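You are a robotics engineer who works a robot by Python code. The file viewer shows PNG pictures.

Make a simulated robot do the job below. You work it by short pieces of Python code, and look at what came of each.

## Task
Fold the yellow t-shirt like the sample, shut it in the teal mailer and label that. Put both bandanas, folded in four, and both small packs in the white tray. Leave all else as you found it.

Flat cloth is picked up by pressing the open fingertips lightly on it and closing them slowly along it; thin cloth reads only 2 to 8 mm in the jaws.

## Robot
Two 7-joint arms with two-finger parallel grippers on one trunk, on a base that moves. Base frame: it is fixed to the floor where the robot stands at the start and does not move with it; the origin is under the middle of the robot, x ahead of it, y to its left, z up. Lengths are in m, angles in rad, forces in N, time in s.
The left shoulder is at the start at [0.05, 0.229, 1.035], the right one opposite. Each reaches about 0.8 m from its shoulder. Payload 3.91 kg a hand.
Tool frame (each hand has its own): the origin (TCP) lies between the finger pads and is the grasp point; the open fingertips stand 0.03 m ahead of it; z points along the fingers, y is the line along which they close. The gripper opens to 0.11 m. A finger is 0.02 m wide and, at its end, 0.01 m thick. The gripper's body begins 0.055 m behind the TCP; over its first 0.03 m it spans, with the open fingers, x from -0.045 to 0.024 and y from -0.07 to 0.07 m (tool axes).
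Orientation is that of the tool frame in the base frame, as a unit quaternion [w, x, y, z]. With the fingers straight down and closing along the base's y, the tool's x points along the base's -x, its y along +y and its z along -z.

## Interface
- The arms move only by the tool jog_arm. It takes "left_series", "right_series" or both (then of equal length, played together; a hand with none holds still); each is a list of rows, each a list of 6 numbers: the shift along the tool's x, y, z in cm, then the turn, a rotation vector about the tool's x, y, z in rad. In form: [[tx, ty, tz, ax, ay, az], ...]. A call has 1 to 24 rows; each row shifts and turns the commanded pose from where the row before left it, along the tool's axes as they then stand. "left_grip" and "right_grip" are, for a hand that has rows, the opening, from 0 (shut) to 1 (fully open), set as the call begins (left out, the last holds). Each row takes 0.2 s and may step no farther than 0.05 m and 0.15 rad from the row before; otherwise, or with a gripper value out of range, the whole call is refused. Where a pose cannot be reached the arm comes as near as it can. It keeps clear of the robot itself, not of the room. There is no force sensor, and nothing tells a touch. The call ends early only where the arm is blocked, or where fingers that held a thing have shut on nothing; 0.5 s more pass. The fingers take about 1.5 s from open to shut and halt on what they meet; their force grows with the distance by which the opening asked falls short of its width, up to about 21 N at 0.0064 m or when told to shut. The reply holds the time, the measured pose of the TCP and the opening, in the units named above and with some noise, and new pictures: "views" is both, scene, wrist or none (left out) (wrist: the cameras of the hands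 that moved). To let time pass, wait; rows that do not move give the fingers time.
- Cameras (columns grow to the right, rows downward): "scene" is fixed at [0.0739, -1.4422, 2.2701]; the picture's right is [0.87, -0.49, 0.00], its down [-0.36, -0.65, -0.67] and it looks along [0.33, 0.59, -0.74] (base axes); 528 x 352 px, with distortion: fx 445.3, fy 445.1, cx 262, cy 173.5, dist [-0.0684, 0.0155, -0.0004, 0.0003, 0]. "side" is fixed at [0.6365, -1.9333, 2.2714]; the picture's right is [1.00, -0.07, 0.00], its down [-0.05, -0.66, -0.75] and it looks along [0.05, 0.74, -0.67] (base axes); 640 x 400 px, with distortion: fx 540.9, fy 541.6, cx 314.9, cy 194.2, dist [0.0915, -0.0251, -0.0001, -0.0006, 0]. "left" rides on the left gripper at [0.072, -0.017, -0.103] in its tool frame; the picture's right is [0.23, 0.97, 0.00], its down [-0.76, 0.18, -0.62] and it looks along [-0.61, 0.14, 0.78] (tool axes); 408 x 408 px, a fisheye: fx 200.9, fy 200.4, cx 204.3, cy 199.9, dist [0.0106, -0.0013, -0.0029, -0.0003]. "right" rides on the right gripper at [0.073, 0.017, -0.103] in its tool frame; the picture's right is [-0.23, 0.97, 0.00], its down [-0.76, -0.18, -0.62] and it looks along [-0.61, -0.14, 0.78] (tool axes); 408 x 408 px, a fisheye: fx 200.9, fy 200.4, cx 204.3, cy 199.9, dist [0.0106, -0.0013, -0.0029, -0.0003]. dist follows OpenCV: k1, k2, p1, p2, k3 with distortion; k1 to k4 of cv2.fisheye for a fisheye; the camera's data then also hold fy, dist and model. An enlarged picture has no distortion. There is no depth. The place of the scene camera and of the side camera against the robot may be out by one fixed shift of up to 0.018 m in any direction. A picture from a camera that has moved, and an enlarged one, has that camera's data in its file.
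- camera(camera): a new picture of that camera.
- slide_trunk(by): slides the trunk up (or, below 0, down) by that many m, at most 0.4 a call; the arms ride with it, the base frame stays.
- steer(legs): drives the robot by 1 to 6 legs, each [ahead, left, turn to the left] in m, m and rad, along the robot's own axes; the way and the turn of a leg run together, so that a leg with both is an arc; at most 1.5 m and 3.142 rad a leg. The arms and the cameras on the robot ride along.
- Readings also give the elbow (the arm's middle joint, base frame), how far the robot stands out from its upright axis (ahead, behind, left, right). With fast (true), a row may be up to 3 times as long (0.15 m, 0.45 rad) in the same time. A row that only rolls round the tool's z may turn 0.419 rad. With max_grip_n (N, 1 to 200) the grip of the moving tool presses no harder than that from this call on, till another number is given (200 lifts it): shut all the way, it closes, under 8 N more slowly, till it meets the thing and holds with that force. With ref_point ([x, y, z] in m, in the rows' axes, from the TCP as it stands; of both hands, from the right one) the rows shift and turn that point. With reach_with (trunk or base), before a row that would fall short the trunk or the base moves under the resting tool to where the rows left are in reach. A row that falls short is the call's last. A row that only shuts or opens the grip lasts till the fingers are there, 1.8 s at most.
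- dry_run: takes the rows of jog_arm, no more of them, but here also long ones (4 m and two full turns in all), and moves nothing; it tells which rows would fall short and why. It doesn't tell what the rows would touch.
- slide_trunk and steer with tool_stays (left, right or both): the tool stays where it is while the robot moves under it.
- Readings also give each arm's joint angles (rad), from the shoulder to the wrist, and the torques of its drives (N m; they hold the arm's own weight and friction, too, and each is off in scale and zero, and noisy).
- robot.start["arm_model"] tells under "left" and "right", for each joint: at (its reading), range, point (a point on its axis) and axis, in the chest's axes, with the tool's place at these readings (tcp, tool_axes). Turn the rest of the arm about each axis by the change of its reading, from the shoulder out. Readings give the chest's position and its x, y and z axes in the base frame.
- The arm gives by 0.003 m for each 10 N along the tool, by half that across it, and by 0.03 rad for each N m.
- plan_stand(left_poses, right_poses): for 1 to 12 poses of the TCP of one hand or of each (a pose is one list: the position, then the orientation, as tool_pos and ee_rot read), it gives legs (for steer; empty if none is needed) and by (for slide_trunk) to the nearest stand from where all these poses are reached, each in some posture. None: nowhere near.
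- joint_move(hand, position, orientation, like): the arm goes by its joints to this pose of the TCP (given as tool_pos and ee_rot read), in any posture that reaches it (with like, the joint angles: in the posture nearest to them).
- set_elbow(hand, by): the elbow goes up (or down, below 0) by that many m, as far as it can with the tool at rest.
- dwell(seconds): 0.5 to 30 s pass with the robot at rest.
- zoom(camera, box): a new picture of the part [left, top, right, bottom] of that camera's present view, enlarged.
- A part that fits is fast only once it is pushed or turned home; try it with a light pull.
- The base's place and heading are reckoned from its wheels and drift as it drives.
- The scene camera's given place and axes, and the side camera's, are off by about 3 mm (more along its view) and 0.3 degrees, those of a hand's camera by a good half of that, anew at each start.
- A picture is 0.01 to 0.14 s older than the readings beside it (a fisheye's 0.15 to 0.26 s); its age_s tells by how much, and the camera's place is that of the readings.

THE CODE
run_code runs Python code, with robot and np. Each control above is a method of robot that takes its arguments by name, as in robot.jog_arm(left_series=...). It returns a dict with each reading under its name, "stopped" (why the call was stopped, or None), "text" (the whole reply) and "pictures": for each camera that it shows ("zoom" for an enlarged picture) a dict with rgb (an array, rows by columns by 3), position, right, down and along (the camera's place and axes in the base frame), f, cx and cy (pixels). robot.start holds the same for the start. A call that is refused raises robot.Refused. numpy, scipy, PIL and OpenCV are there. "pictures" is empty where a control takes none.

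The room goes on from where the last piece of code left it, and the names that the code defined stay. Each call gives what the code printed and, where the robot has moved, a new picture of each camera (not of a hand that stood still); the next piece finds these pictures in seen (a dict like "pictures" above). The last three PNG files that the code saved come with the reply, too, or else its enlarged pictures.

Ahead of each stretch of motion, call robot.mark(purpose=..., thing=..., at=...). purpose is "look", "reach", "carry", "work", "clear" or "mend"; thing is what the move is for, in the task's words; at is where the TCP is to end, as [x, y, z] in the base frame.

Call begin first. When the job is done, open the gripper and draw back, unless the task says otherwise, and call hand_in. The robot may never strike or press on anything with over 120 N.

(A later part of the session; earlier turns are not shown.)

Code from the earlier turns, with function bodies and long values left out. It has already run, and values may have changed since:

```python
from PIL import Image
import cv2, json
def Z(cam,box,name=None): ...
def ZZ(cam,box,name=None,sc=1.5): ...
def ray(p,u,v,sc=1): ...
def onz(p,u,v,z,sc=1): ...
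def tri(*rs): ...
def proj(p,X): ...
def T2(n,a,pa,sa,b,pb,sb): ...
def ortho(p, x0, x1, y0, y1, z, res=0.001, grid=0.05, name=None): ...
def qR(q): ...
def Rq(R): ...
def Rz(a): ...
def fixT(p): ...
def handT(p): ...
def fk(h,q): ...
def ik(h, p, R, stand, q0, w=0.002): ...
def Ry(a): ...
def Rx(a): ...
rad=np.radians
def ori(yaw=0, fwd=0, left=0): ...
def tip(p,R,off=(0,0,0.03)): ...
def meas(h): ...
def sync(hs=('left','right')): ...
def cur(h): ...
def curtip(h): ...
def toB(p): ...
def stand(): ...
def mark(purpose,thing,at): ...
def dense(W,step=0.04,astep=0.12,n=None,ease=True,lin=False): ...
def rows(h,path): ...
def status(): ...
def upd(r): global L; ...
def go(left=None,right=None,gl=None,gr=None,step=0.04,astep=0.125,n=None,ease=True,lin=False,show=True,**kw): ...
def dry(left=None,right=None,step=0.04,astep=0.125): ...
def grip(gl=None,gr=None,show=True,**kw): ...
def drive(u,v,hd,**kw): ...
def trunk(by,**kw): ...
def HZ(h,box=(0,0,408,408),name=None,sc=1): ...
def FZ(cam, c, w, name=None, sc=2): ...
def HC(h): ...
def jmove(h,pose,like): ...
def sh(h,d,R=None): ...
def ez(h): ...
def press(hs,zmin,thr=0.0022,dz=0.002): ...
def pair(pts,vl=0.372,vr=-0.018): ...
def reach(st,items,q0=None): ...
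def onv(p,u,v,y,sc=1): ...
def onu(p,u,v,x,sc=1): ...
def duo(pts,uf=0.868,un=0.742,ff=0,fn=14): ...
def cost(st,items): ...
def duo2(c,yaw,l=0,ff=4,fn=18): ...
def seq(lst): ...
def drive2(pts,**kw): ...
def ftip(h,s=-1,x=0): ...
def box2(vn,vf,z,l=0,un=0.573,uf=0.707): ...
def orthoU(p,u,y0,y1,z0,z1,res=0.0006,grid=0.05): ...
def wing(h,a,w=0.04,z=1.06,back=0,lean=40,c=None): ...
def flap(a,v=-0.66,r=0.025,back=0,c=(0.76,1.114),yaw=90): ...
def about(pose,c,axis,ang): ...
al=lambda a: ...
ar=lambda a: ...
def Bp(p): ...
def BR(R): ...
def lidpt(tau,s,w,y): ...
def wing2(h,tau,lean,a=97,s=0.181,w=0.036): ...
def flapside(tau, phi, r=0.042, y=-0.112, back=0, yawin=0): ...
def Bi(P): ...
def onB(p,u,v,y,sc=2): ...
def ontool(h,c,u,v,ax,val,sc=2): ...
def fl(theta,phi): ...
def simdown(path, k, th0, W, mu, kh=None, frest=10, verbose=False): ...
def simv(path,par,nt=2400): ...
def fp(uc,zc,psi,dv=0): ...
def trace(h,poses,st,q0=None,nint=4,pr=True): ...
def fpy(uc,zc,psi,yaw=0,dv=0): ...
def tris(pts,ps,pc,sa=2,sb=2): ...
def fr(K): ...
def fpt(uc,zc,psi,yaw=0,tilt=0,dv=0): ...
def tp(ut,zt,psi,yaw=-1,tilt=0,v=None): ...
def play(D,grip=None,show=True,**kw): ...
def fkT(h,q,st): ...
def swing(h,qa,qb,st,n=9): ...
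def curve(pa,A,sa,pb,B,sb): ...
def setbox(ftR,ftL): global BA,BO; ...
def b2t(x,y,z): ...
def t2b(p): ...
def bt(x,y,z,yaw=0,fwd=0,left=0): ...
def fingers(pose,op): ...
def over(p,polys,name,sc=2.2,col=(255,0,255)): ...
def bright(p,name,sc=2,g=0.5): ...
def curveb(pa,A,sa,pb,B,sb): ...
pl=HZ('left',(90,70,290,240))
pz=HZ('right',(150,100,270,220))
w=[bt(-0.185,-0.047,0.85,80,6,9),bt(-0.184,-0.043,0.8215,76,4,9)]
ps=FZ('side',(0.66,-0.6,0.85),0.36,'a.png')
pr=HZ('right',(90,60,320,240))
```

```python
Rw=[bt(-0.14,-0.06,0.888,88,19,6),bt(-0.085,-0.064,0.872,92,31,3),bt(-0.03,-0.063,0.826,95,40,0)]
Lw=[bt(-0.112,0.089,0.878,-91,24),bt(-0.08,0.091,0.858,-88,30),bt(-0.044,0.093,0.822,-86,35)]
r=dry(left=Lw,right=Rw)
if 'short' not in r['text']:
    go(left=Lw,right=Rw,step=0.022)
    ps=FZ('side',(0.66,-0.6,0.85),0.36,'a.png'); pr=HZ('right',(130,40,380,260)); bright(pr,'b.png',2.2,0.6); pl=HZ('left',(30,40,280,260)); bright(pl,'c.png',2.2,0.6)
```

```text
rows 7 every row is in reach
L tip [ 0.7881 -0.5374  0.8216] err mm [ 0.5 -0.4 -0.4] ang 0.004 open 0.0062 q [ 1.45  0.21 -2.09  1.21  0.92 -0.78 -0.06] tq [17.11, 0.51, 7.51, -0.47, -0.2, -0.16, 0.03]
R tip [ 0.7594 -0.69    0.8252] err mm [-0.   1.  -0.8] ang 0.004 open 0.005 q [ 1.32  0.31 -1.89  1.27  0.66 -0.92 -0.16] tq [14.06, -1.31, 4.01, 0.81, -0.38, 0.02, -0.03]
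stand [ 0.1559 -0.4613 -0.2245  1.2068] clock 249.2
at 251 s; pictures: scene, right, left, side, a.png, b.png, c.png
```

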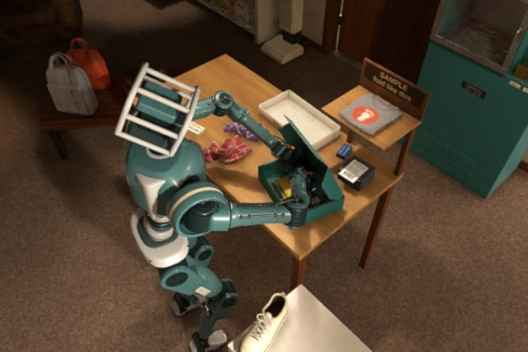

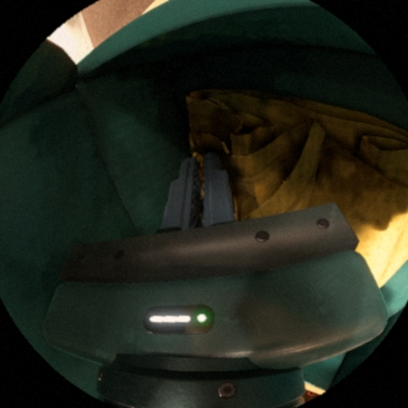

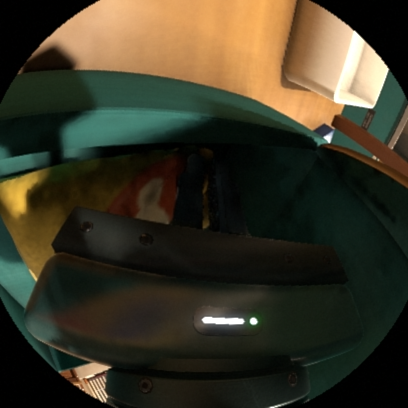

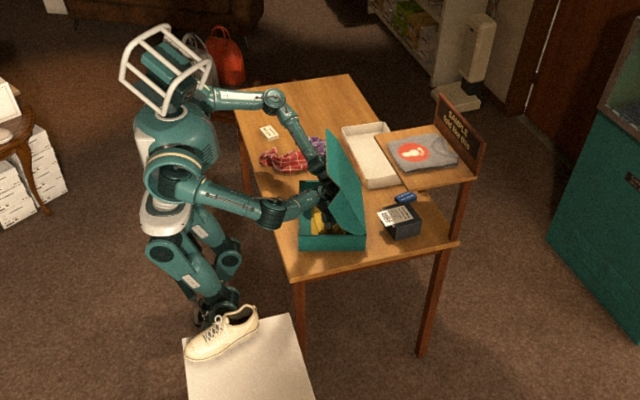

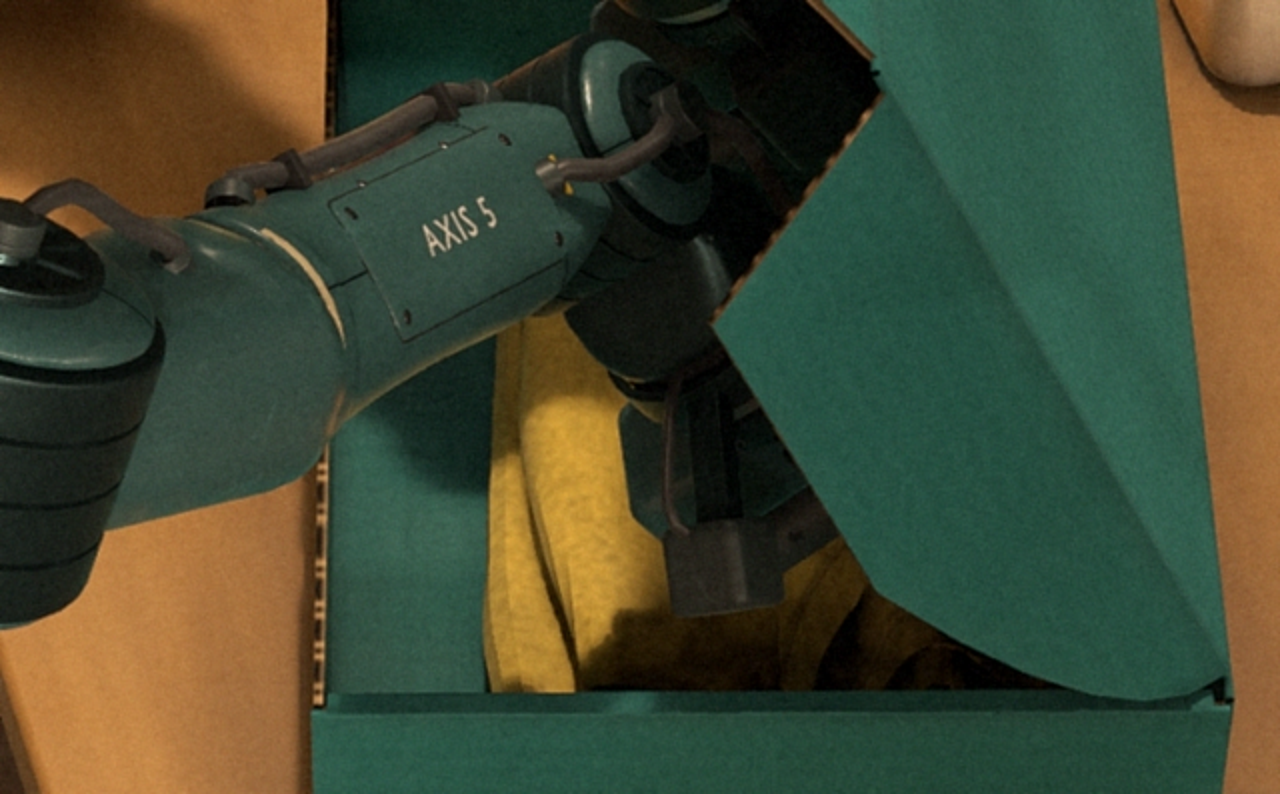

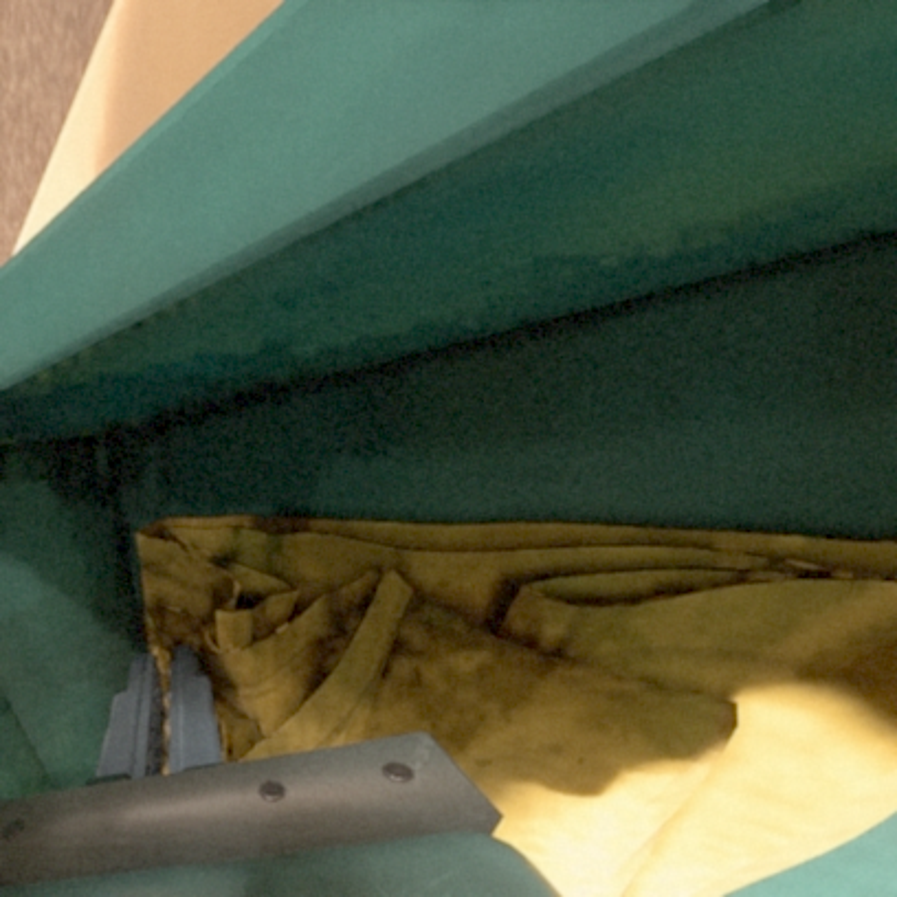

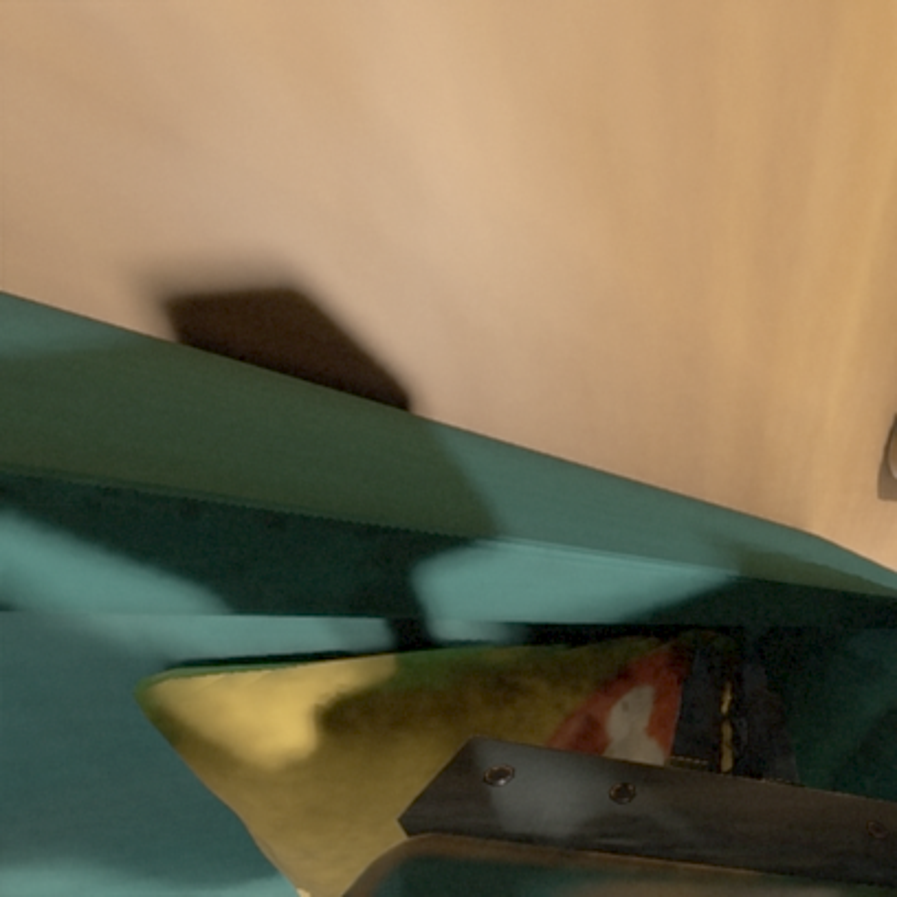

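```python
mark('clear','yellow t-shirt',b2t(-0.2,-0.09,0.97))
go(left=[bt(-0.035,0.093,0.828,-86,35)],right=[bt(-0.027,-0.063,0.83,95,40,0)],gl=0.03,gr=0.02,n=4,show=False,max_grip_n=200)
go(left=[bt(-0.062,0.093,0.87,-86,35),bt(-0.13,0.10,0.91,-80,28),bt(-0.2,0.12,0.95,-75,20)],right=[bt(-0.062,-0.065,0.872,95,39),bt(-0.13,-0.08,0.91,88,30),bt(-0.2,-0.105,0.95,75,20)],step=0.035)
ps=FZ('side',(0.66,-0.6,0.85),0.36,'a.png'); pr=HC('right'); pl=HC('left')
def orthoB(p,z,name=None,x0=-0.26,x1=0.02,y0=-0.17,y1=0.17,res=0.0004,g=0.6):
    xs=np.arange(x1,x0,-res); ys=np.arange(y1,y0,-res); X,Y=np.meshgrid(xs,ys,indexing='ij')
    P=(Rz(rad(BA))@np.stack([X.ravel(),Y.ravel(),np.full(X.size,z)])).T+BO
    uv=proj(p,P).astype(np.float32); im=cv2.remap(np.ascontiguousarray(p['rgb']),uv[:,0].reshape(X.shape),uv[:,1].reshape(X.shape),cv2.INTER_CUBIC)
    im=(255*(im/255.)**g).astype(np.uint8); ov=im.copy()
    for x in np.arange(np.ceil(x0/.05)*.05,x1,.05): r=int((x1-x)/res); cv2.line(ov,(0,r),(im.shape[1],r),(0,255,255),1); cv2.putText(im,'%.2f'%x,(2,r-2),0,.45,(255,255,255),1)
    for y in np.arange(np.ceil(y0/.05)*.05,y1,.05): c=int((y1-y)/res); cv2.line(ov,(c,0),(c,im.shape[0]),(0,255,255),1); cv2.putText(im,'%.2f'%y,(c+2,12),0,.45,(255,255,255),1)
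    im=cv2.addWeighted(ov,.25,im,.75,0)
    if name: Image.fromarray(im).save(name)
    return im
pr=HZ('right',(110,100,290,260)); pl=HZ('left',(120,100,300,260))
orthoB(pr,0.818,'b.png'); orthoB(pl,0.818,'c.png');
```

```text
L tip [ 0.6448 -0.4696  0.9491] err mm [ 0.1 -0.3 -0.9] ang 0.003 open 0.0304 q [ 1.8   0.53 -2.    1.94  1.27 -1.15  0.14] tq [14.25, 1.36, 8.79, -0.56, -0.19, -0.15, -0.06]
R tip [ 0.5837 -0.6864  0.9488] err mm [-0.7 -0.3 -1.2] ang 0.006 open 0.0201 q [ 1.57  0.68 -1.74  2.01  1.15 -1.37  0.13] tq [11.71, -1.52, 4.91, 1.01, -0.28, 0.02, -0.02]
stand [ 0.1559 -0.4613 -0.2245  1.2057] clock 254.4
at 254 s; pictures: scene, right, left, side, a.png, b.png, c.png
```

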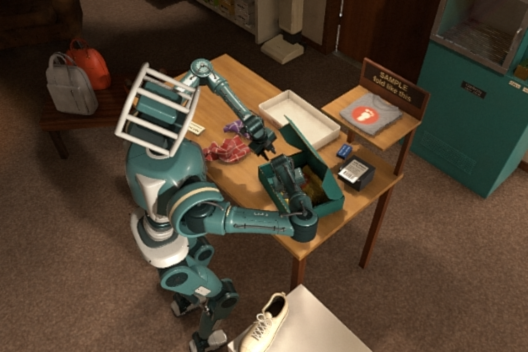

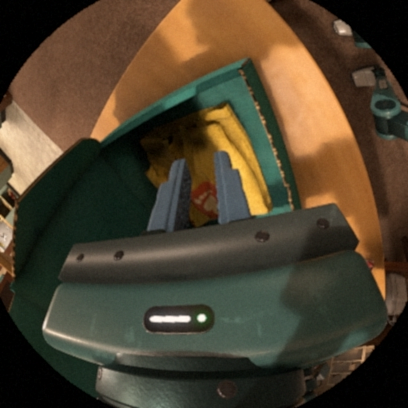

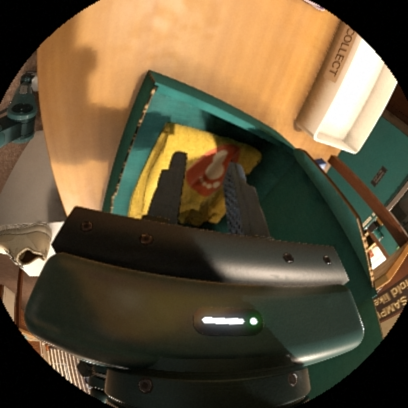

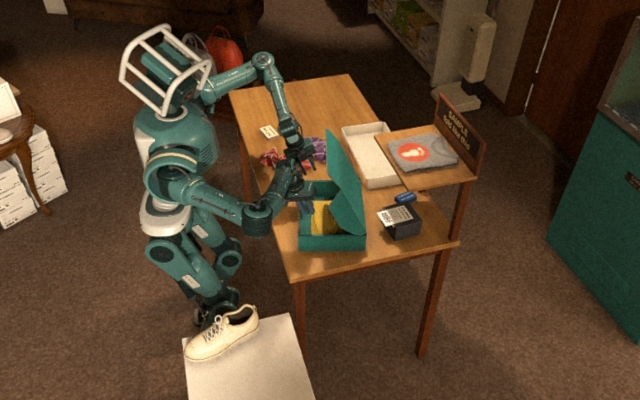

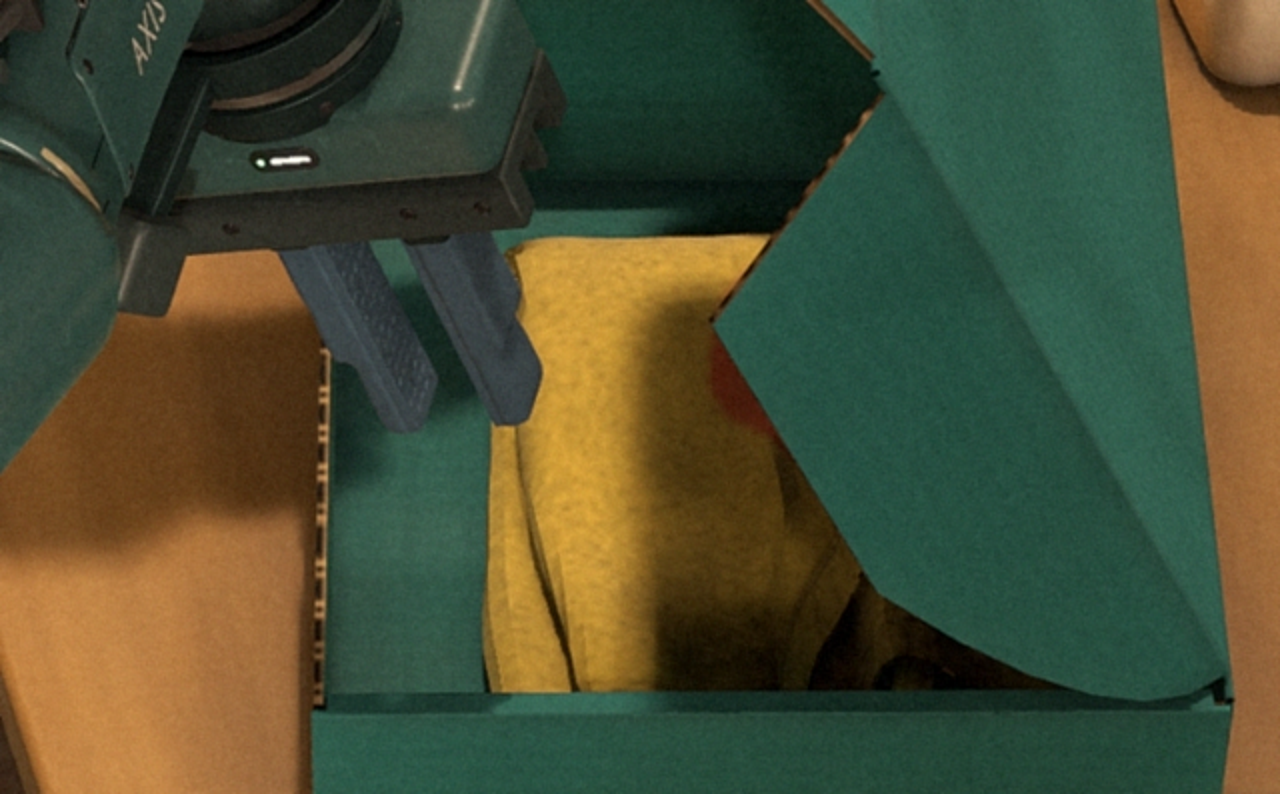

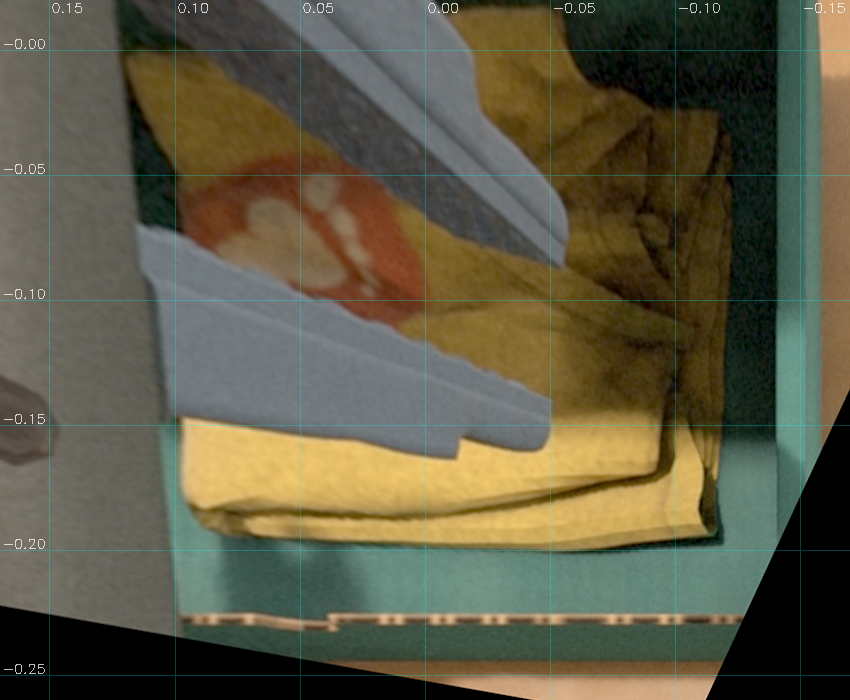

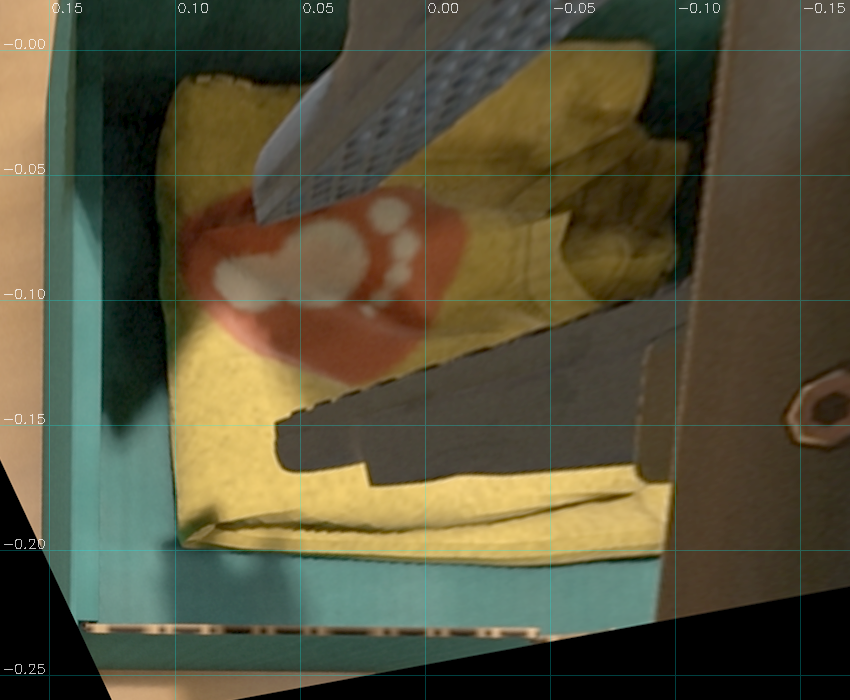

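```python
pz=HZ('right',(125,85,265,225)); bright(pz,'a.png',2.2,0.55)
pz2=HZ('left',(130,110,280,260)); bright(pz2,'b.png',2.2,0.55)
pc=FZ('scene',(0.70,-0.62,0.83),0.3); bright(pc,'c.png',2,0.55)
```

```text
at 254 s; pictures: a.png, b.png, c.png
```

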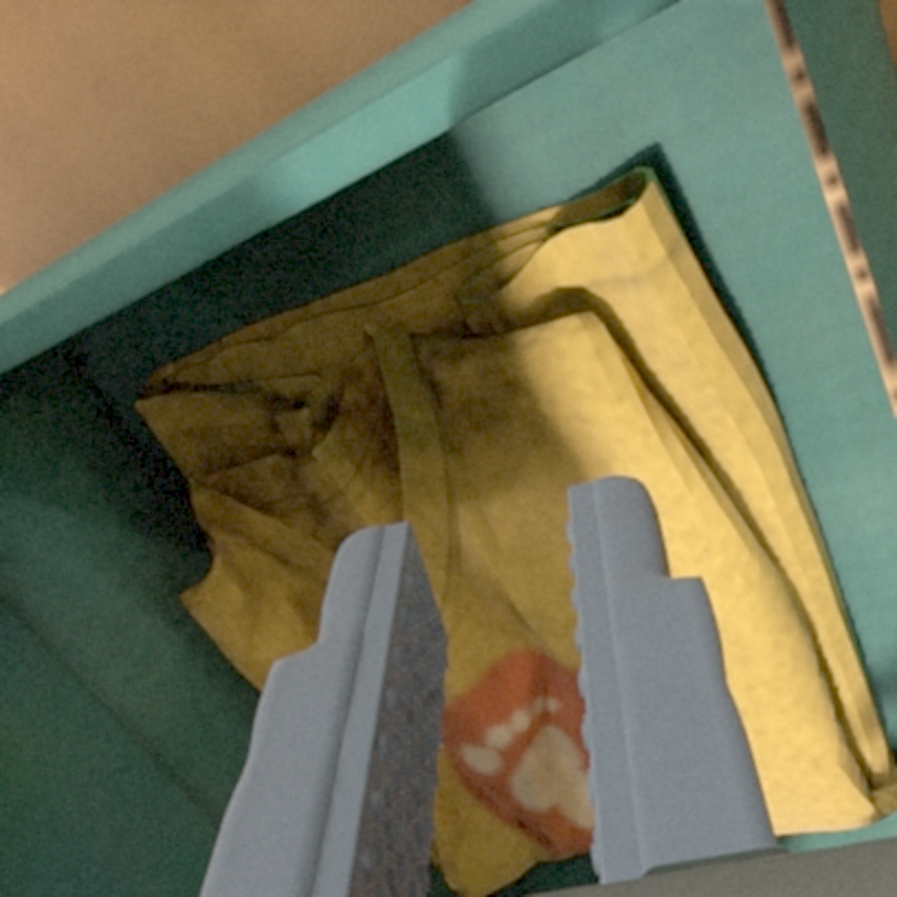

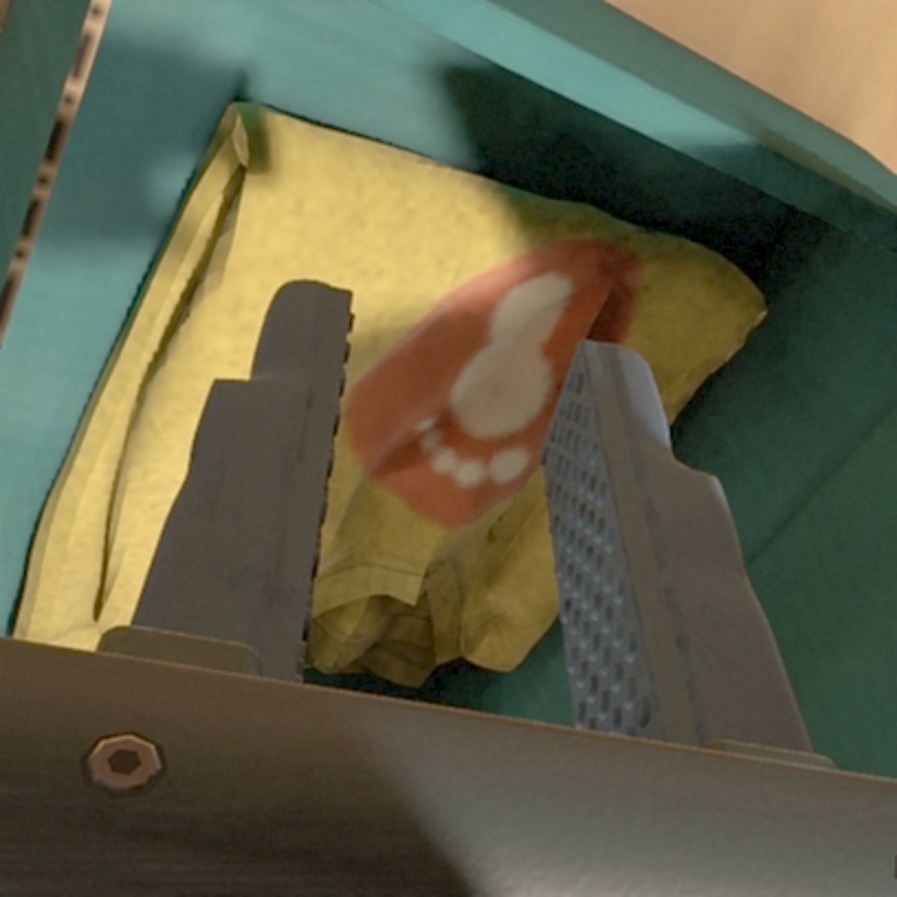

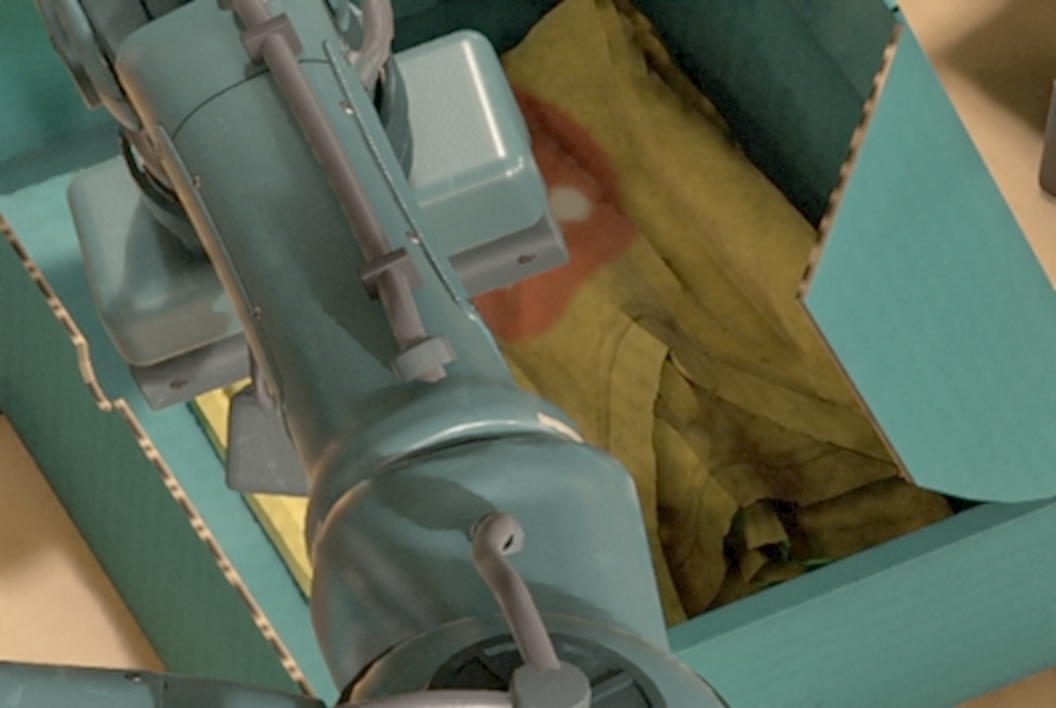

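```python
mark('reach','yellow t-shirt',b2t(-0.16,-0.081,0.846))
go(right=[bt(-0.172,-0.088,0.87,88,8),bt(-0.161,-0.081,0.8165,95,2)],gr=0.032,step=0.03,show=False)
grip(gr=0,max_grip_n=7.5)
mark('mend','yellow t-shirt',b2t(-0.195,-0.094,0.85))
go(right=[bt(-0.175,-0.087,0.835,93,0),bt(-0.197,-0.094,0.83,90,-3)],step=0.015)
pz=HZ('right',(60,60,300,240)); bright(pz,'a.png',2.2,0.55)
pz2=HZ('left',(130,110,280,260)); bright(pz2,'b.png',2.2,0.55)
pc=FZ('scene',(0.70,-0.62,0.83),0.3); bright(pc,'c.png',2,0.55)
```

```text
L tip [ 0.6452 -0.4691  0.9493] err mm [ 0.5  0.1 -0.7] ang 0.003 open 0.0304 q [ 1.8   0.53 -2.    1.94  1.27 -1.15  0.14] tq [13.84, 0.11, 9.12, -0.35, -0.21, -0.04, 0.03]
R tip [ 0.6283 -0.6728  0.8165] err mm [-0.1  0.5  0. ] ang 0.008 open 0.0062 q [ 1.34  0.42 -1.77  1.38  1.38 -1.23 -0.59] tq [13.72, -0.26, 4.06, 1.75, 0.02, -0.16, 0.05]
stand [ 0.1559 -0.4613 -0.2245  1.2057] clock 258.0
L tip [ 0.6453 -0.4692  0.9493] err mm [ 0.6  0.1 -0.7] ang 0.003 open 0.0304 q [ 1.8   0.53 -2.    1.94  1.28 -1.15  0.14] tq [14.59, 0.99, 8.53, -0.42, -0.28, -0.12, 0.02]
R tip [ 0.5908 -0.6759  0.829 ] err mm [ 0.6  0.3 -1. ] ang 0.008 open 0.0053 q [ 1.36  0.49 -1.77  1.51  1.45 -1.28 -0.48] tq [12.99, -0.43, 4.83, 2.0, 0.02, -0.04, 0.09]
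stand [ 0.1559 -0.4613 -0.2245  1.2046] clock 259.6
at 260 s; pictures: scene, right, side, a.png, b.png, c.png
```

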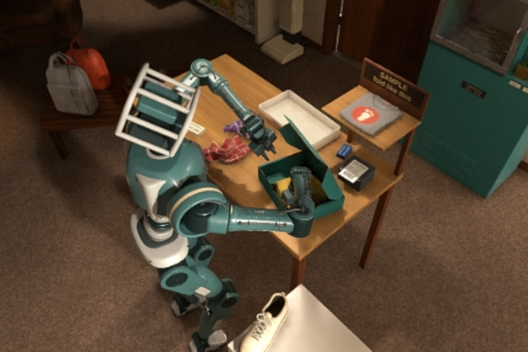

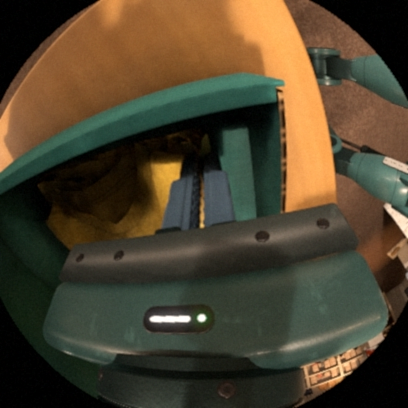

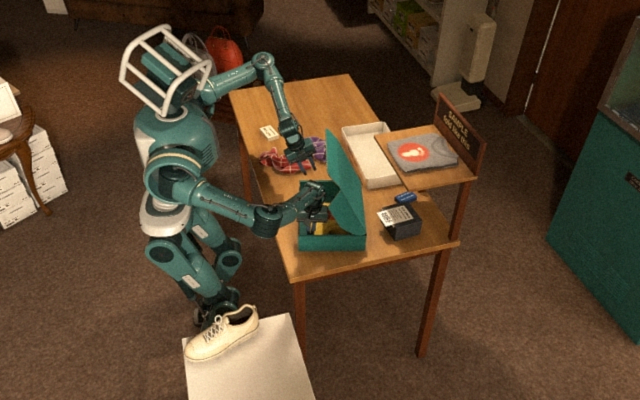

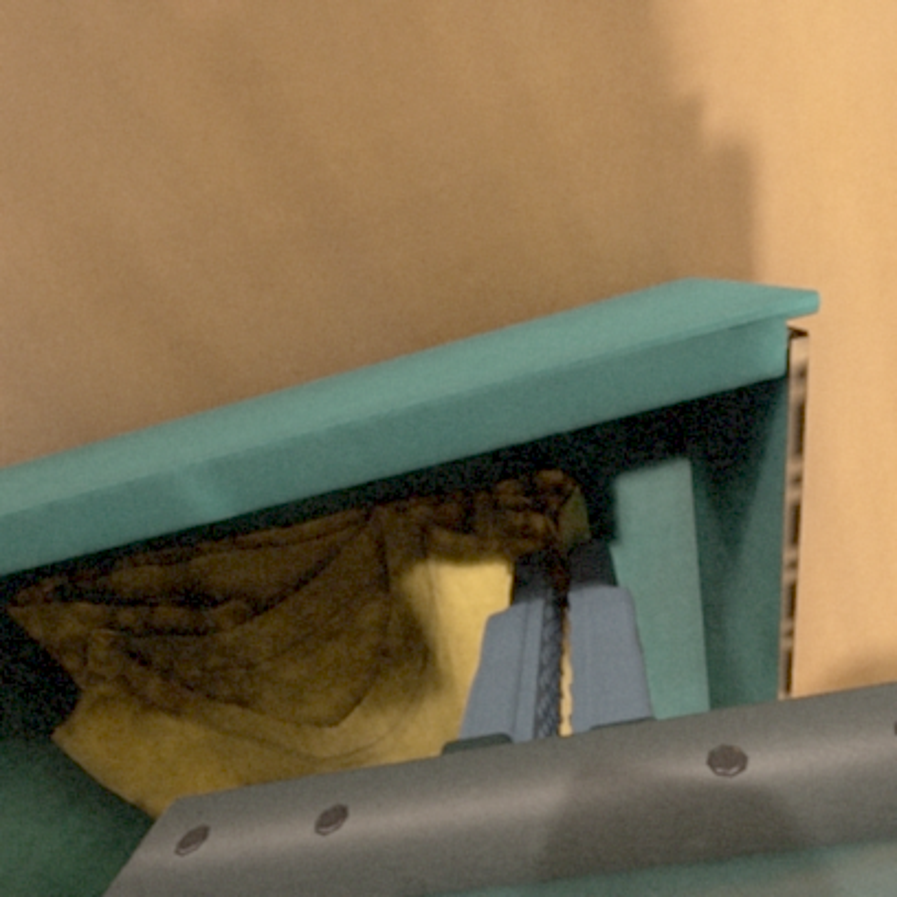

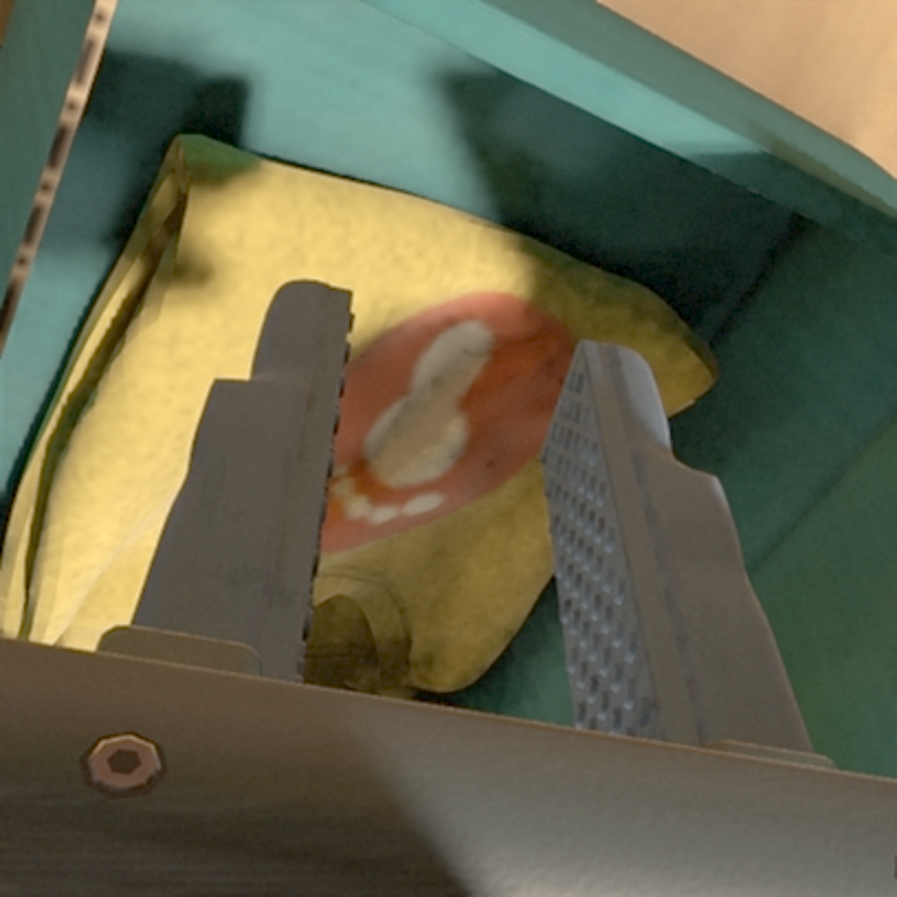

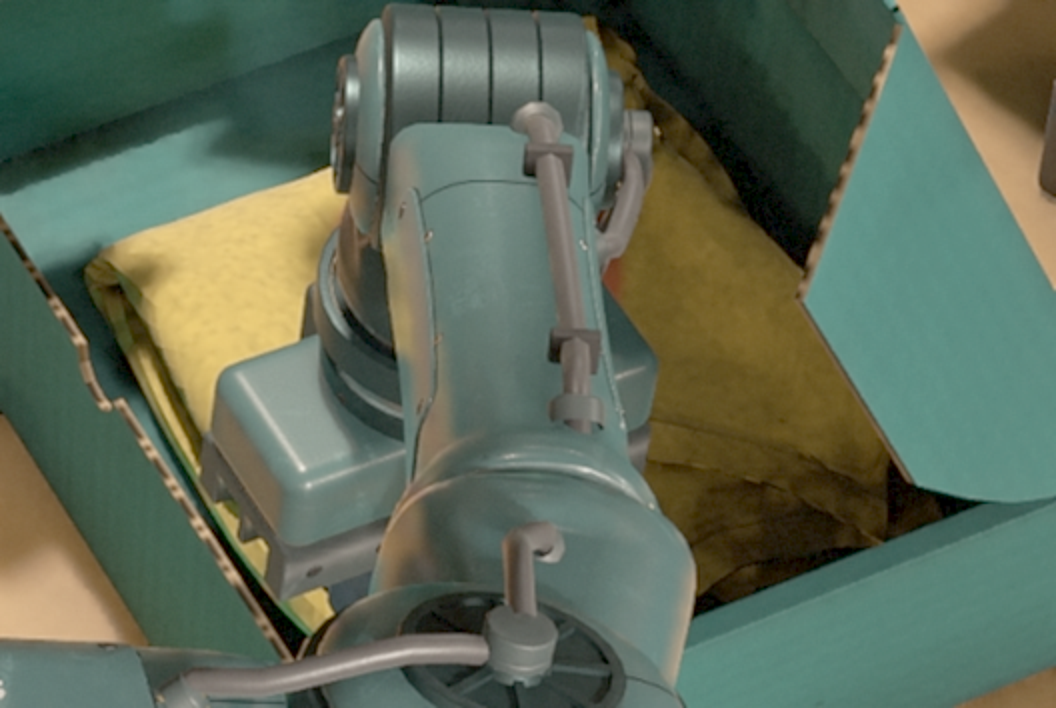

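```python
go(right=[bt(-0.193,-0.094,0.819,90,-2)],step=0.015,show=False)
mark('clear','yellow t-shirt',b2t(-0.2,-0.12,0.98))
go(right=[bt(-0.197,-0.094,0.821,90,-2)],gr=0.035,n=4,max_grip_n=200,show=False)
go(right=[bt(-0.197,-0.096,0.89,88,2),bt(-0.22,-0.15,0.96,60,14)],step=0.035)
ps=FZ('side',(0.66,-0.6,0.85),0.36); bright(ps,'a.png',2,0.7)
pr=HZ('right',(110,100,310,260)); pl=HZ('left',(120,100,300,260))
orthoB(pr,0.818,'b.png'); orthoB(pl,0.818,'c.png');
```

```text
L tip [ 0.6453 -0.4692  0.9492] err mm [ 0.6  0.1 -0.8] ang 0.003 open 0.0304 q [ 1.8   0.53 -1.99  1.94  1.28 -1.15  0.14] tq [14.49, -0.68, 8.89, -0.62, -0.23, -0.07, 0.07]
R tip [ 0.5535 -0.7239  0.9597] err mm [ 0.4  0.2 -0.3] ang 0.003 open 0.0353 q [ 1.59  0.83 -1.69  2.06  1.3  -1.4   0.26] tq [10.55, -1.03, 4.51, 1.15, -0.3, 0.12, 0.08]
stand [ 0.1559 -0.4613 -0.2245  1.2011] clock 263.8
at 264 s; pictures: scene, right, side, a.png, b.png, c.png
```

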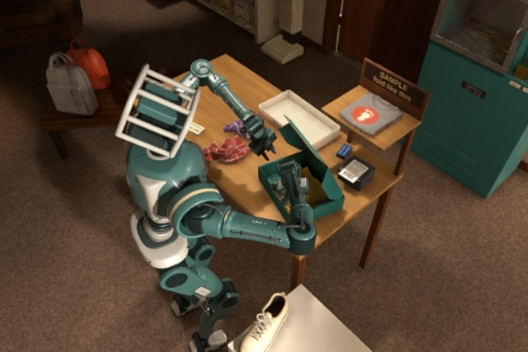

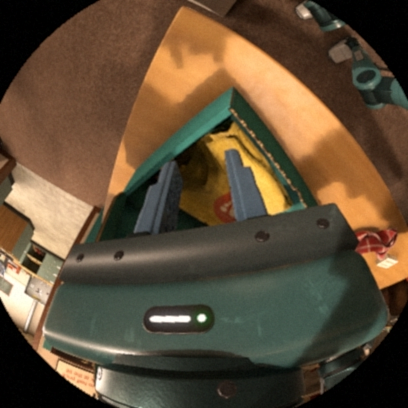

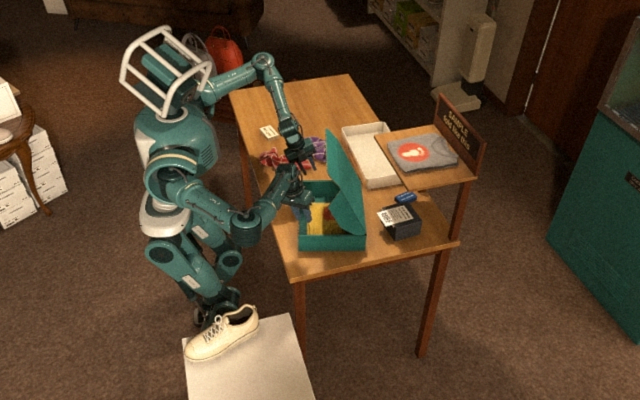

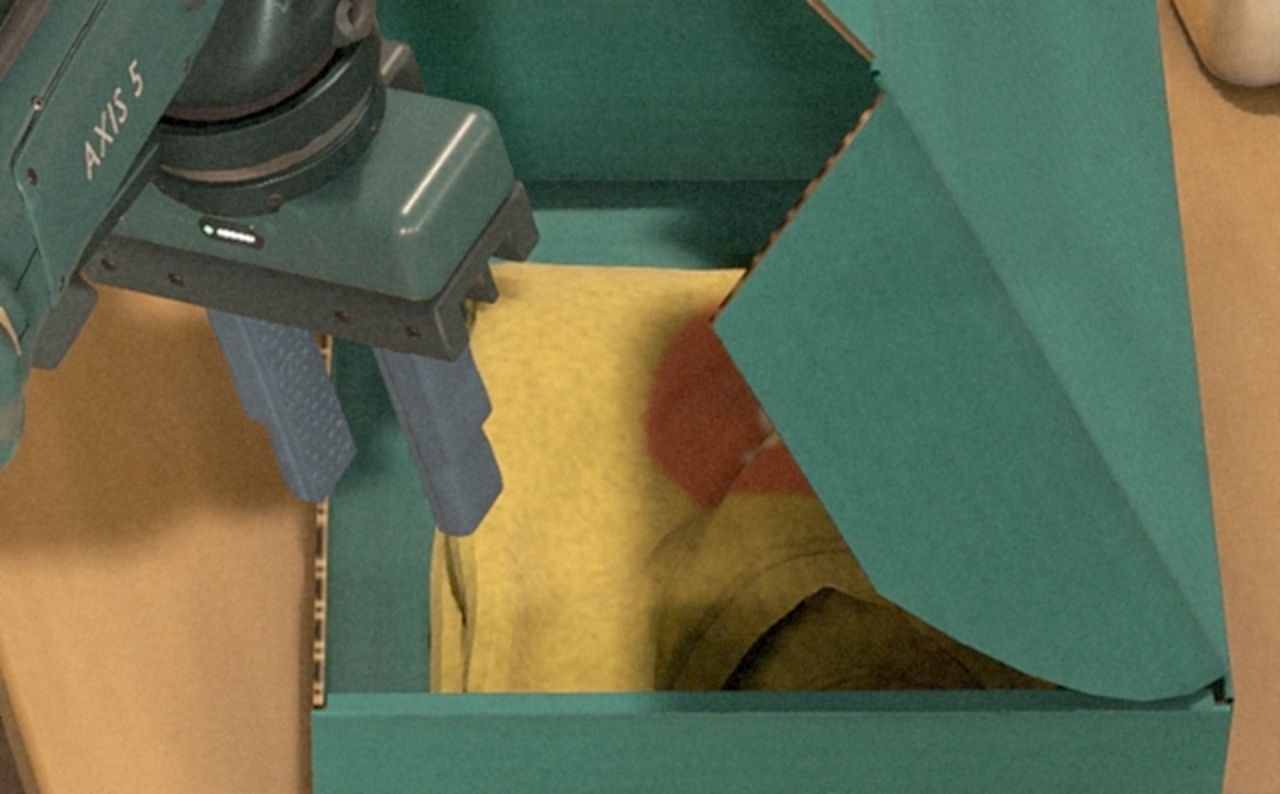

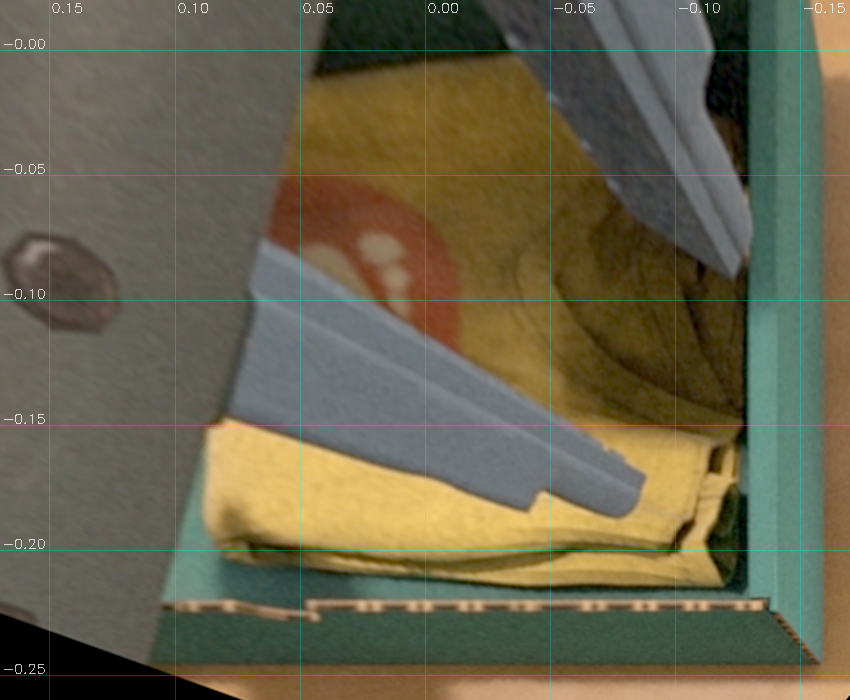

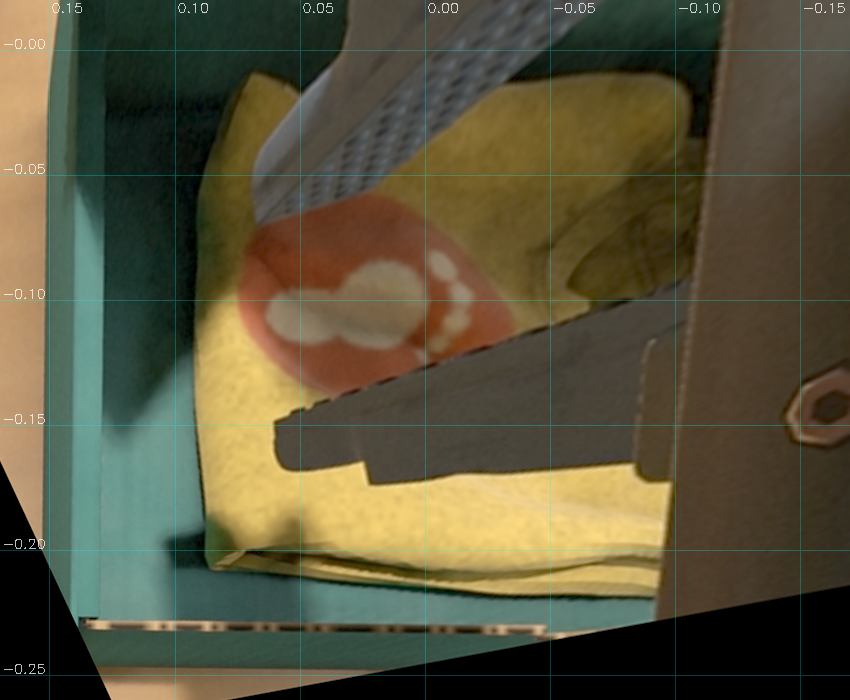

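```python
pz=HZ('right',(150,110,300,260)); bright(pz,'a.png',2.2,0.55)
pz2=HZ('left',(130,110,280,260)); bright(pz2,'b.png',2.2,0.55)
pc=FZ('scene',(0.70,-0.62,0.83),0.3); bright(pc,'c.png',2,0.55)
```

```text
at 264 s; pictures: a.png, b.png, c.png
```

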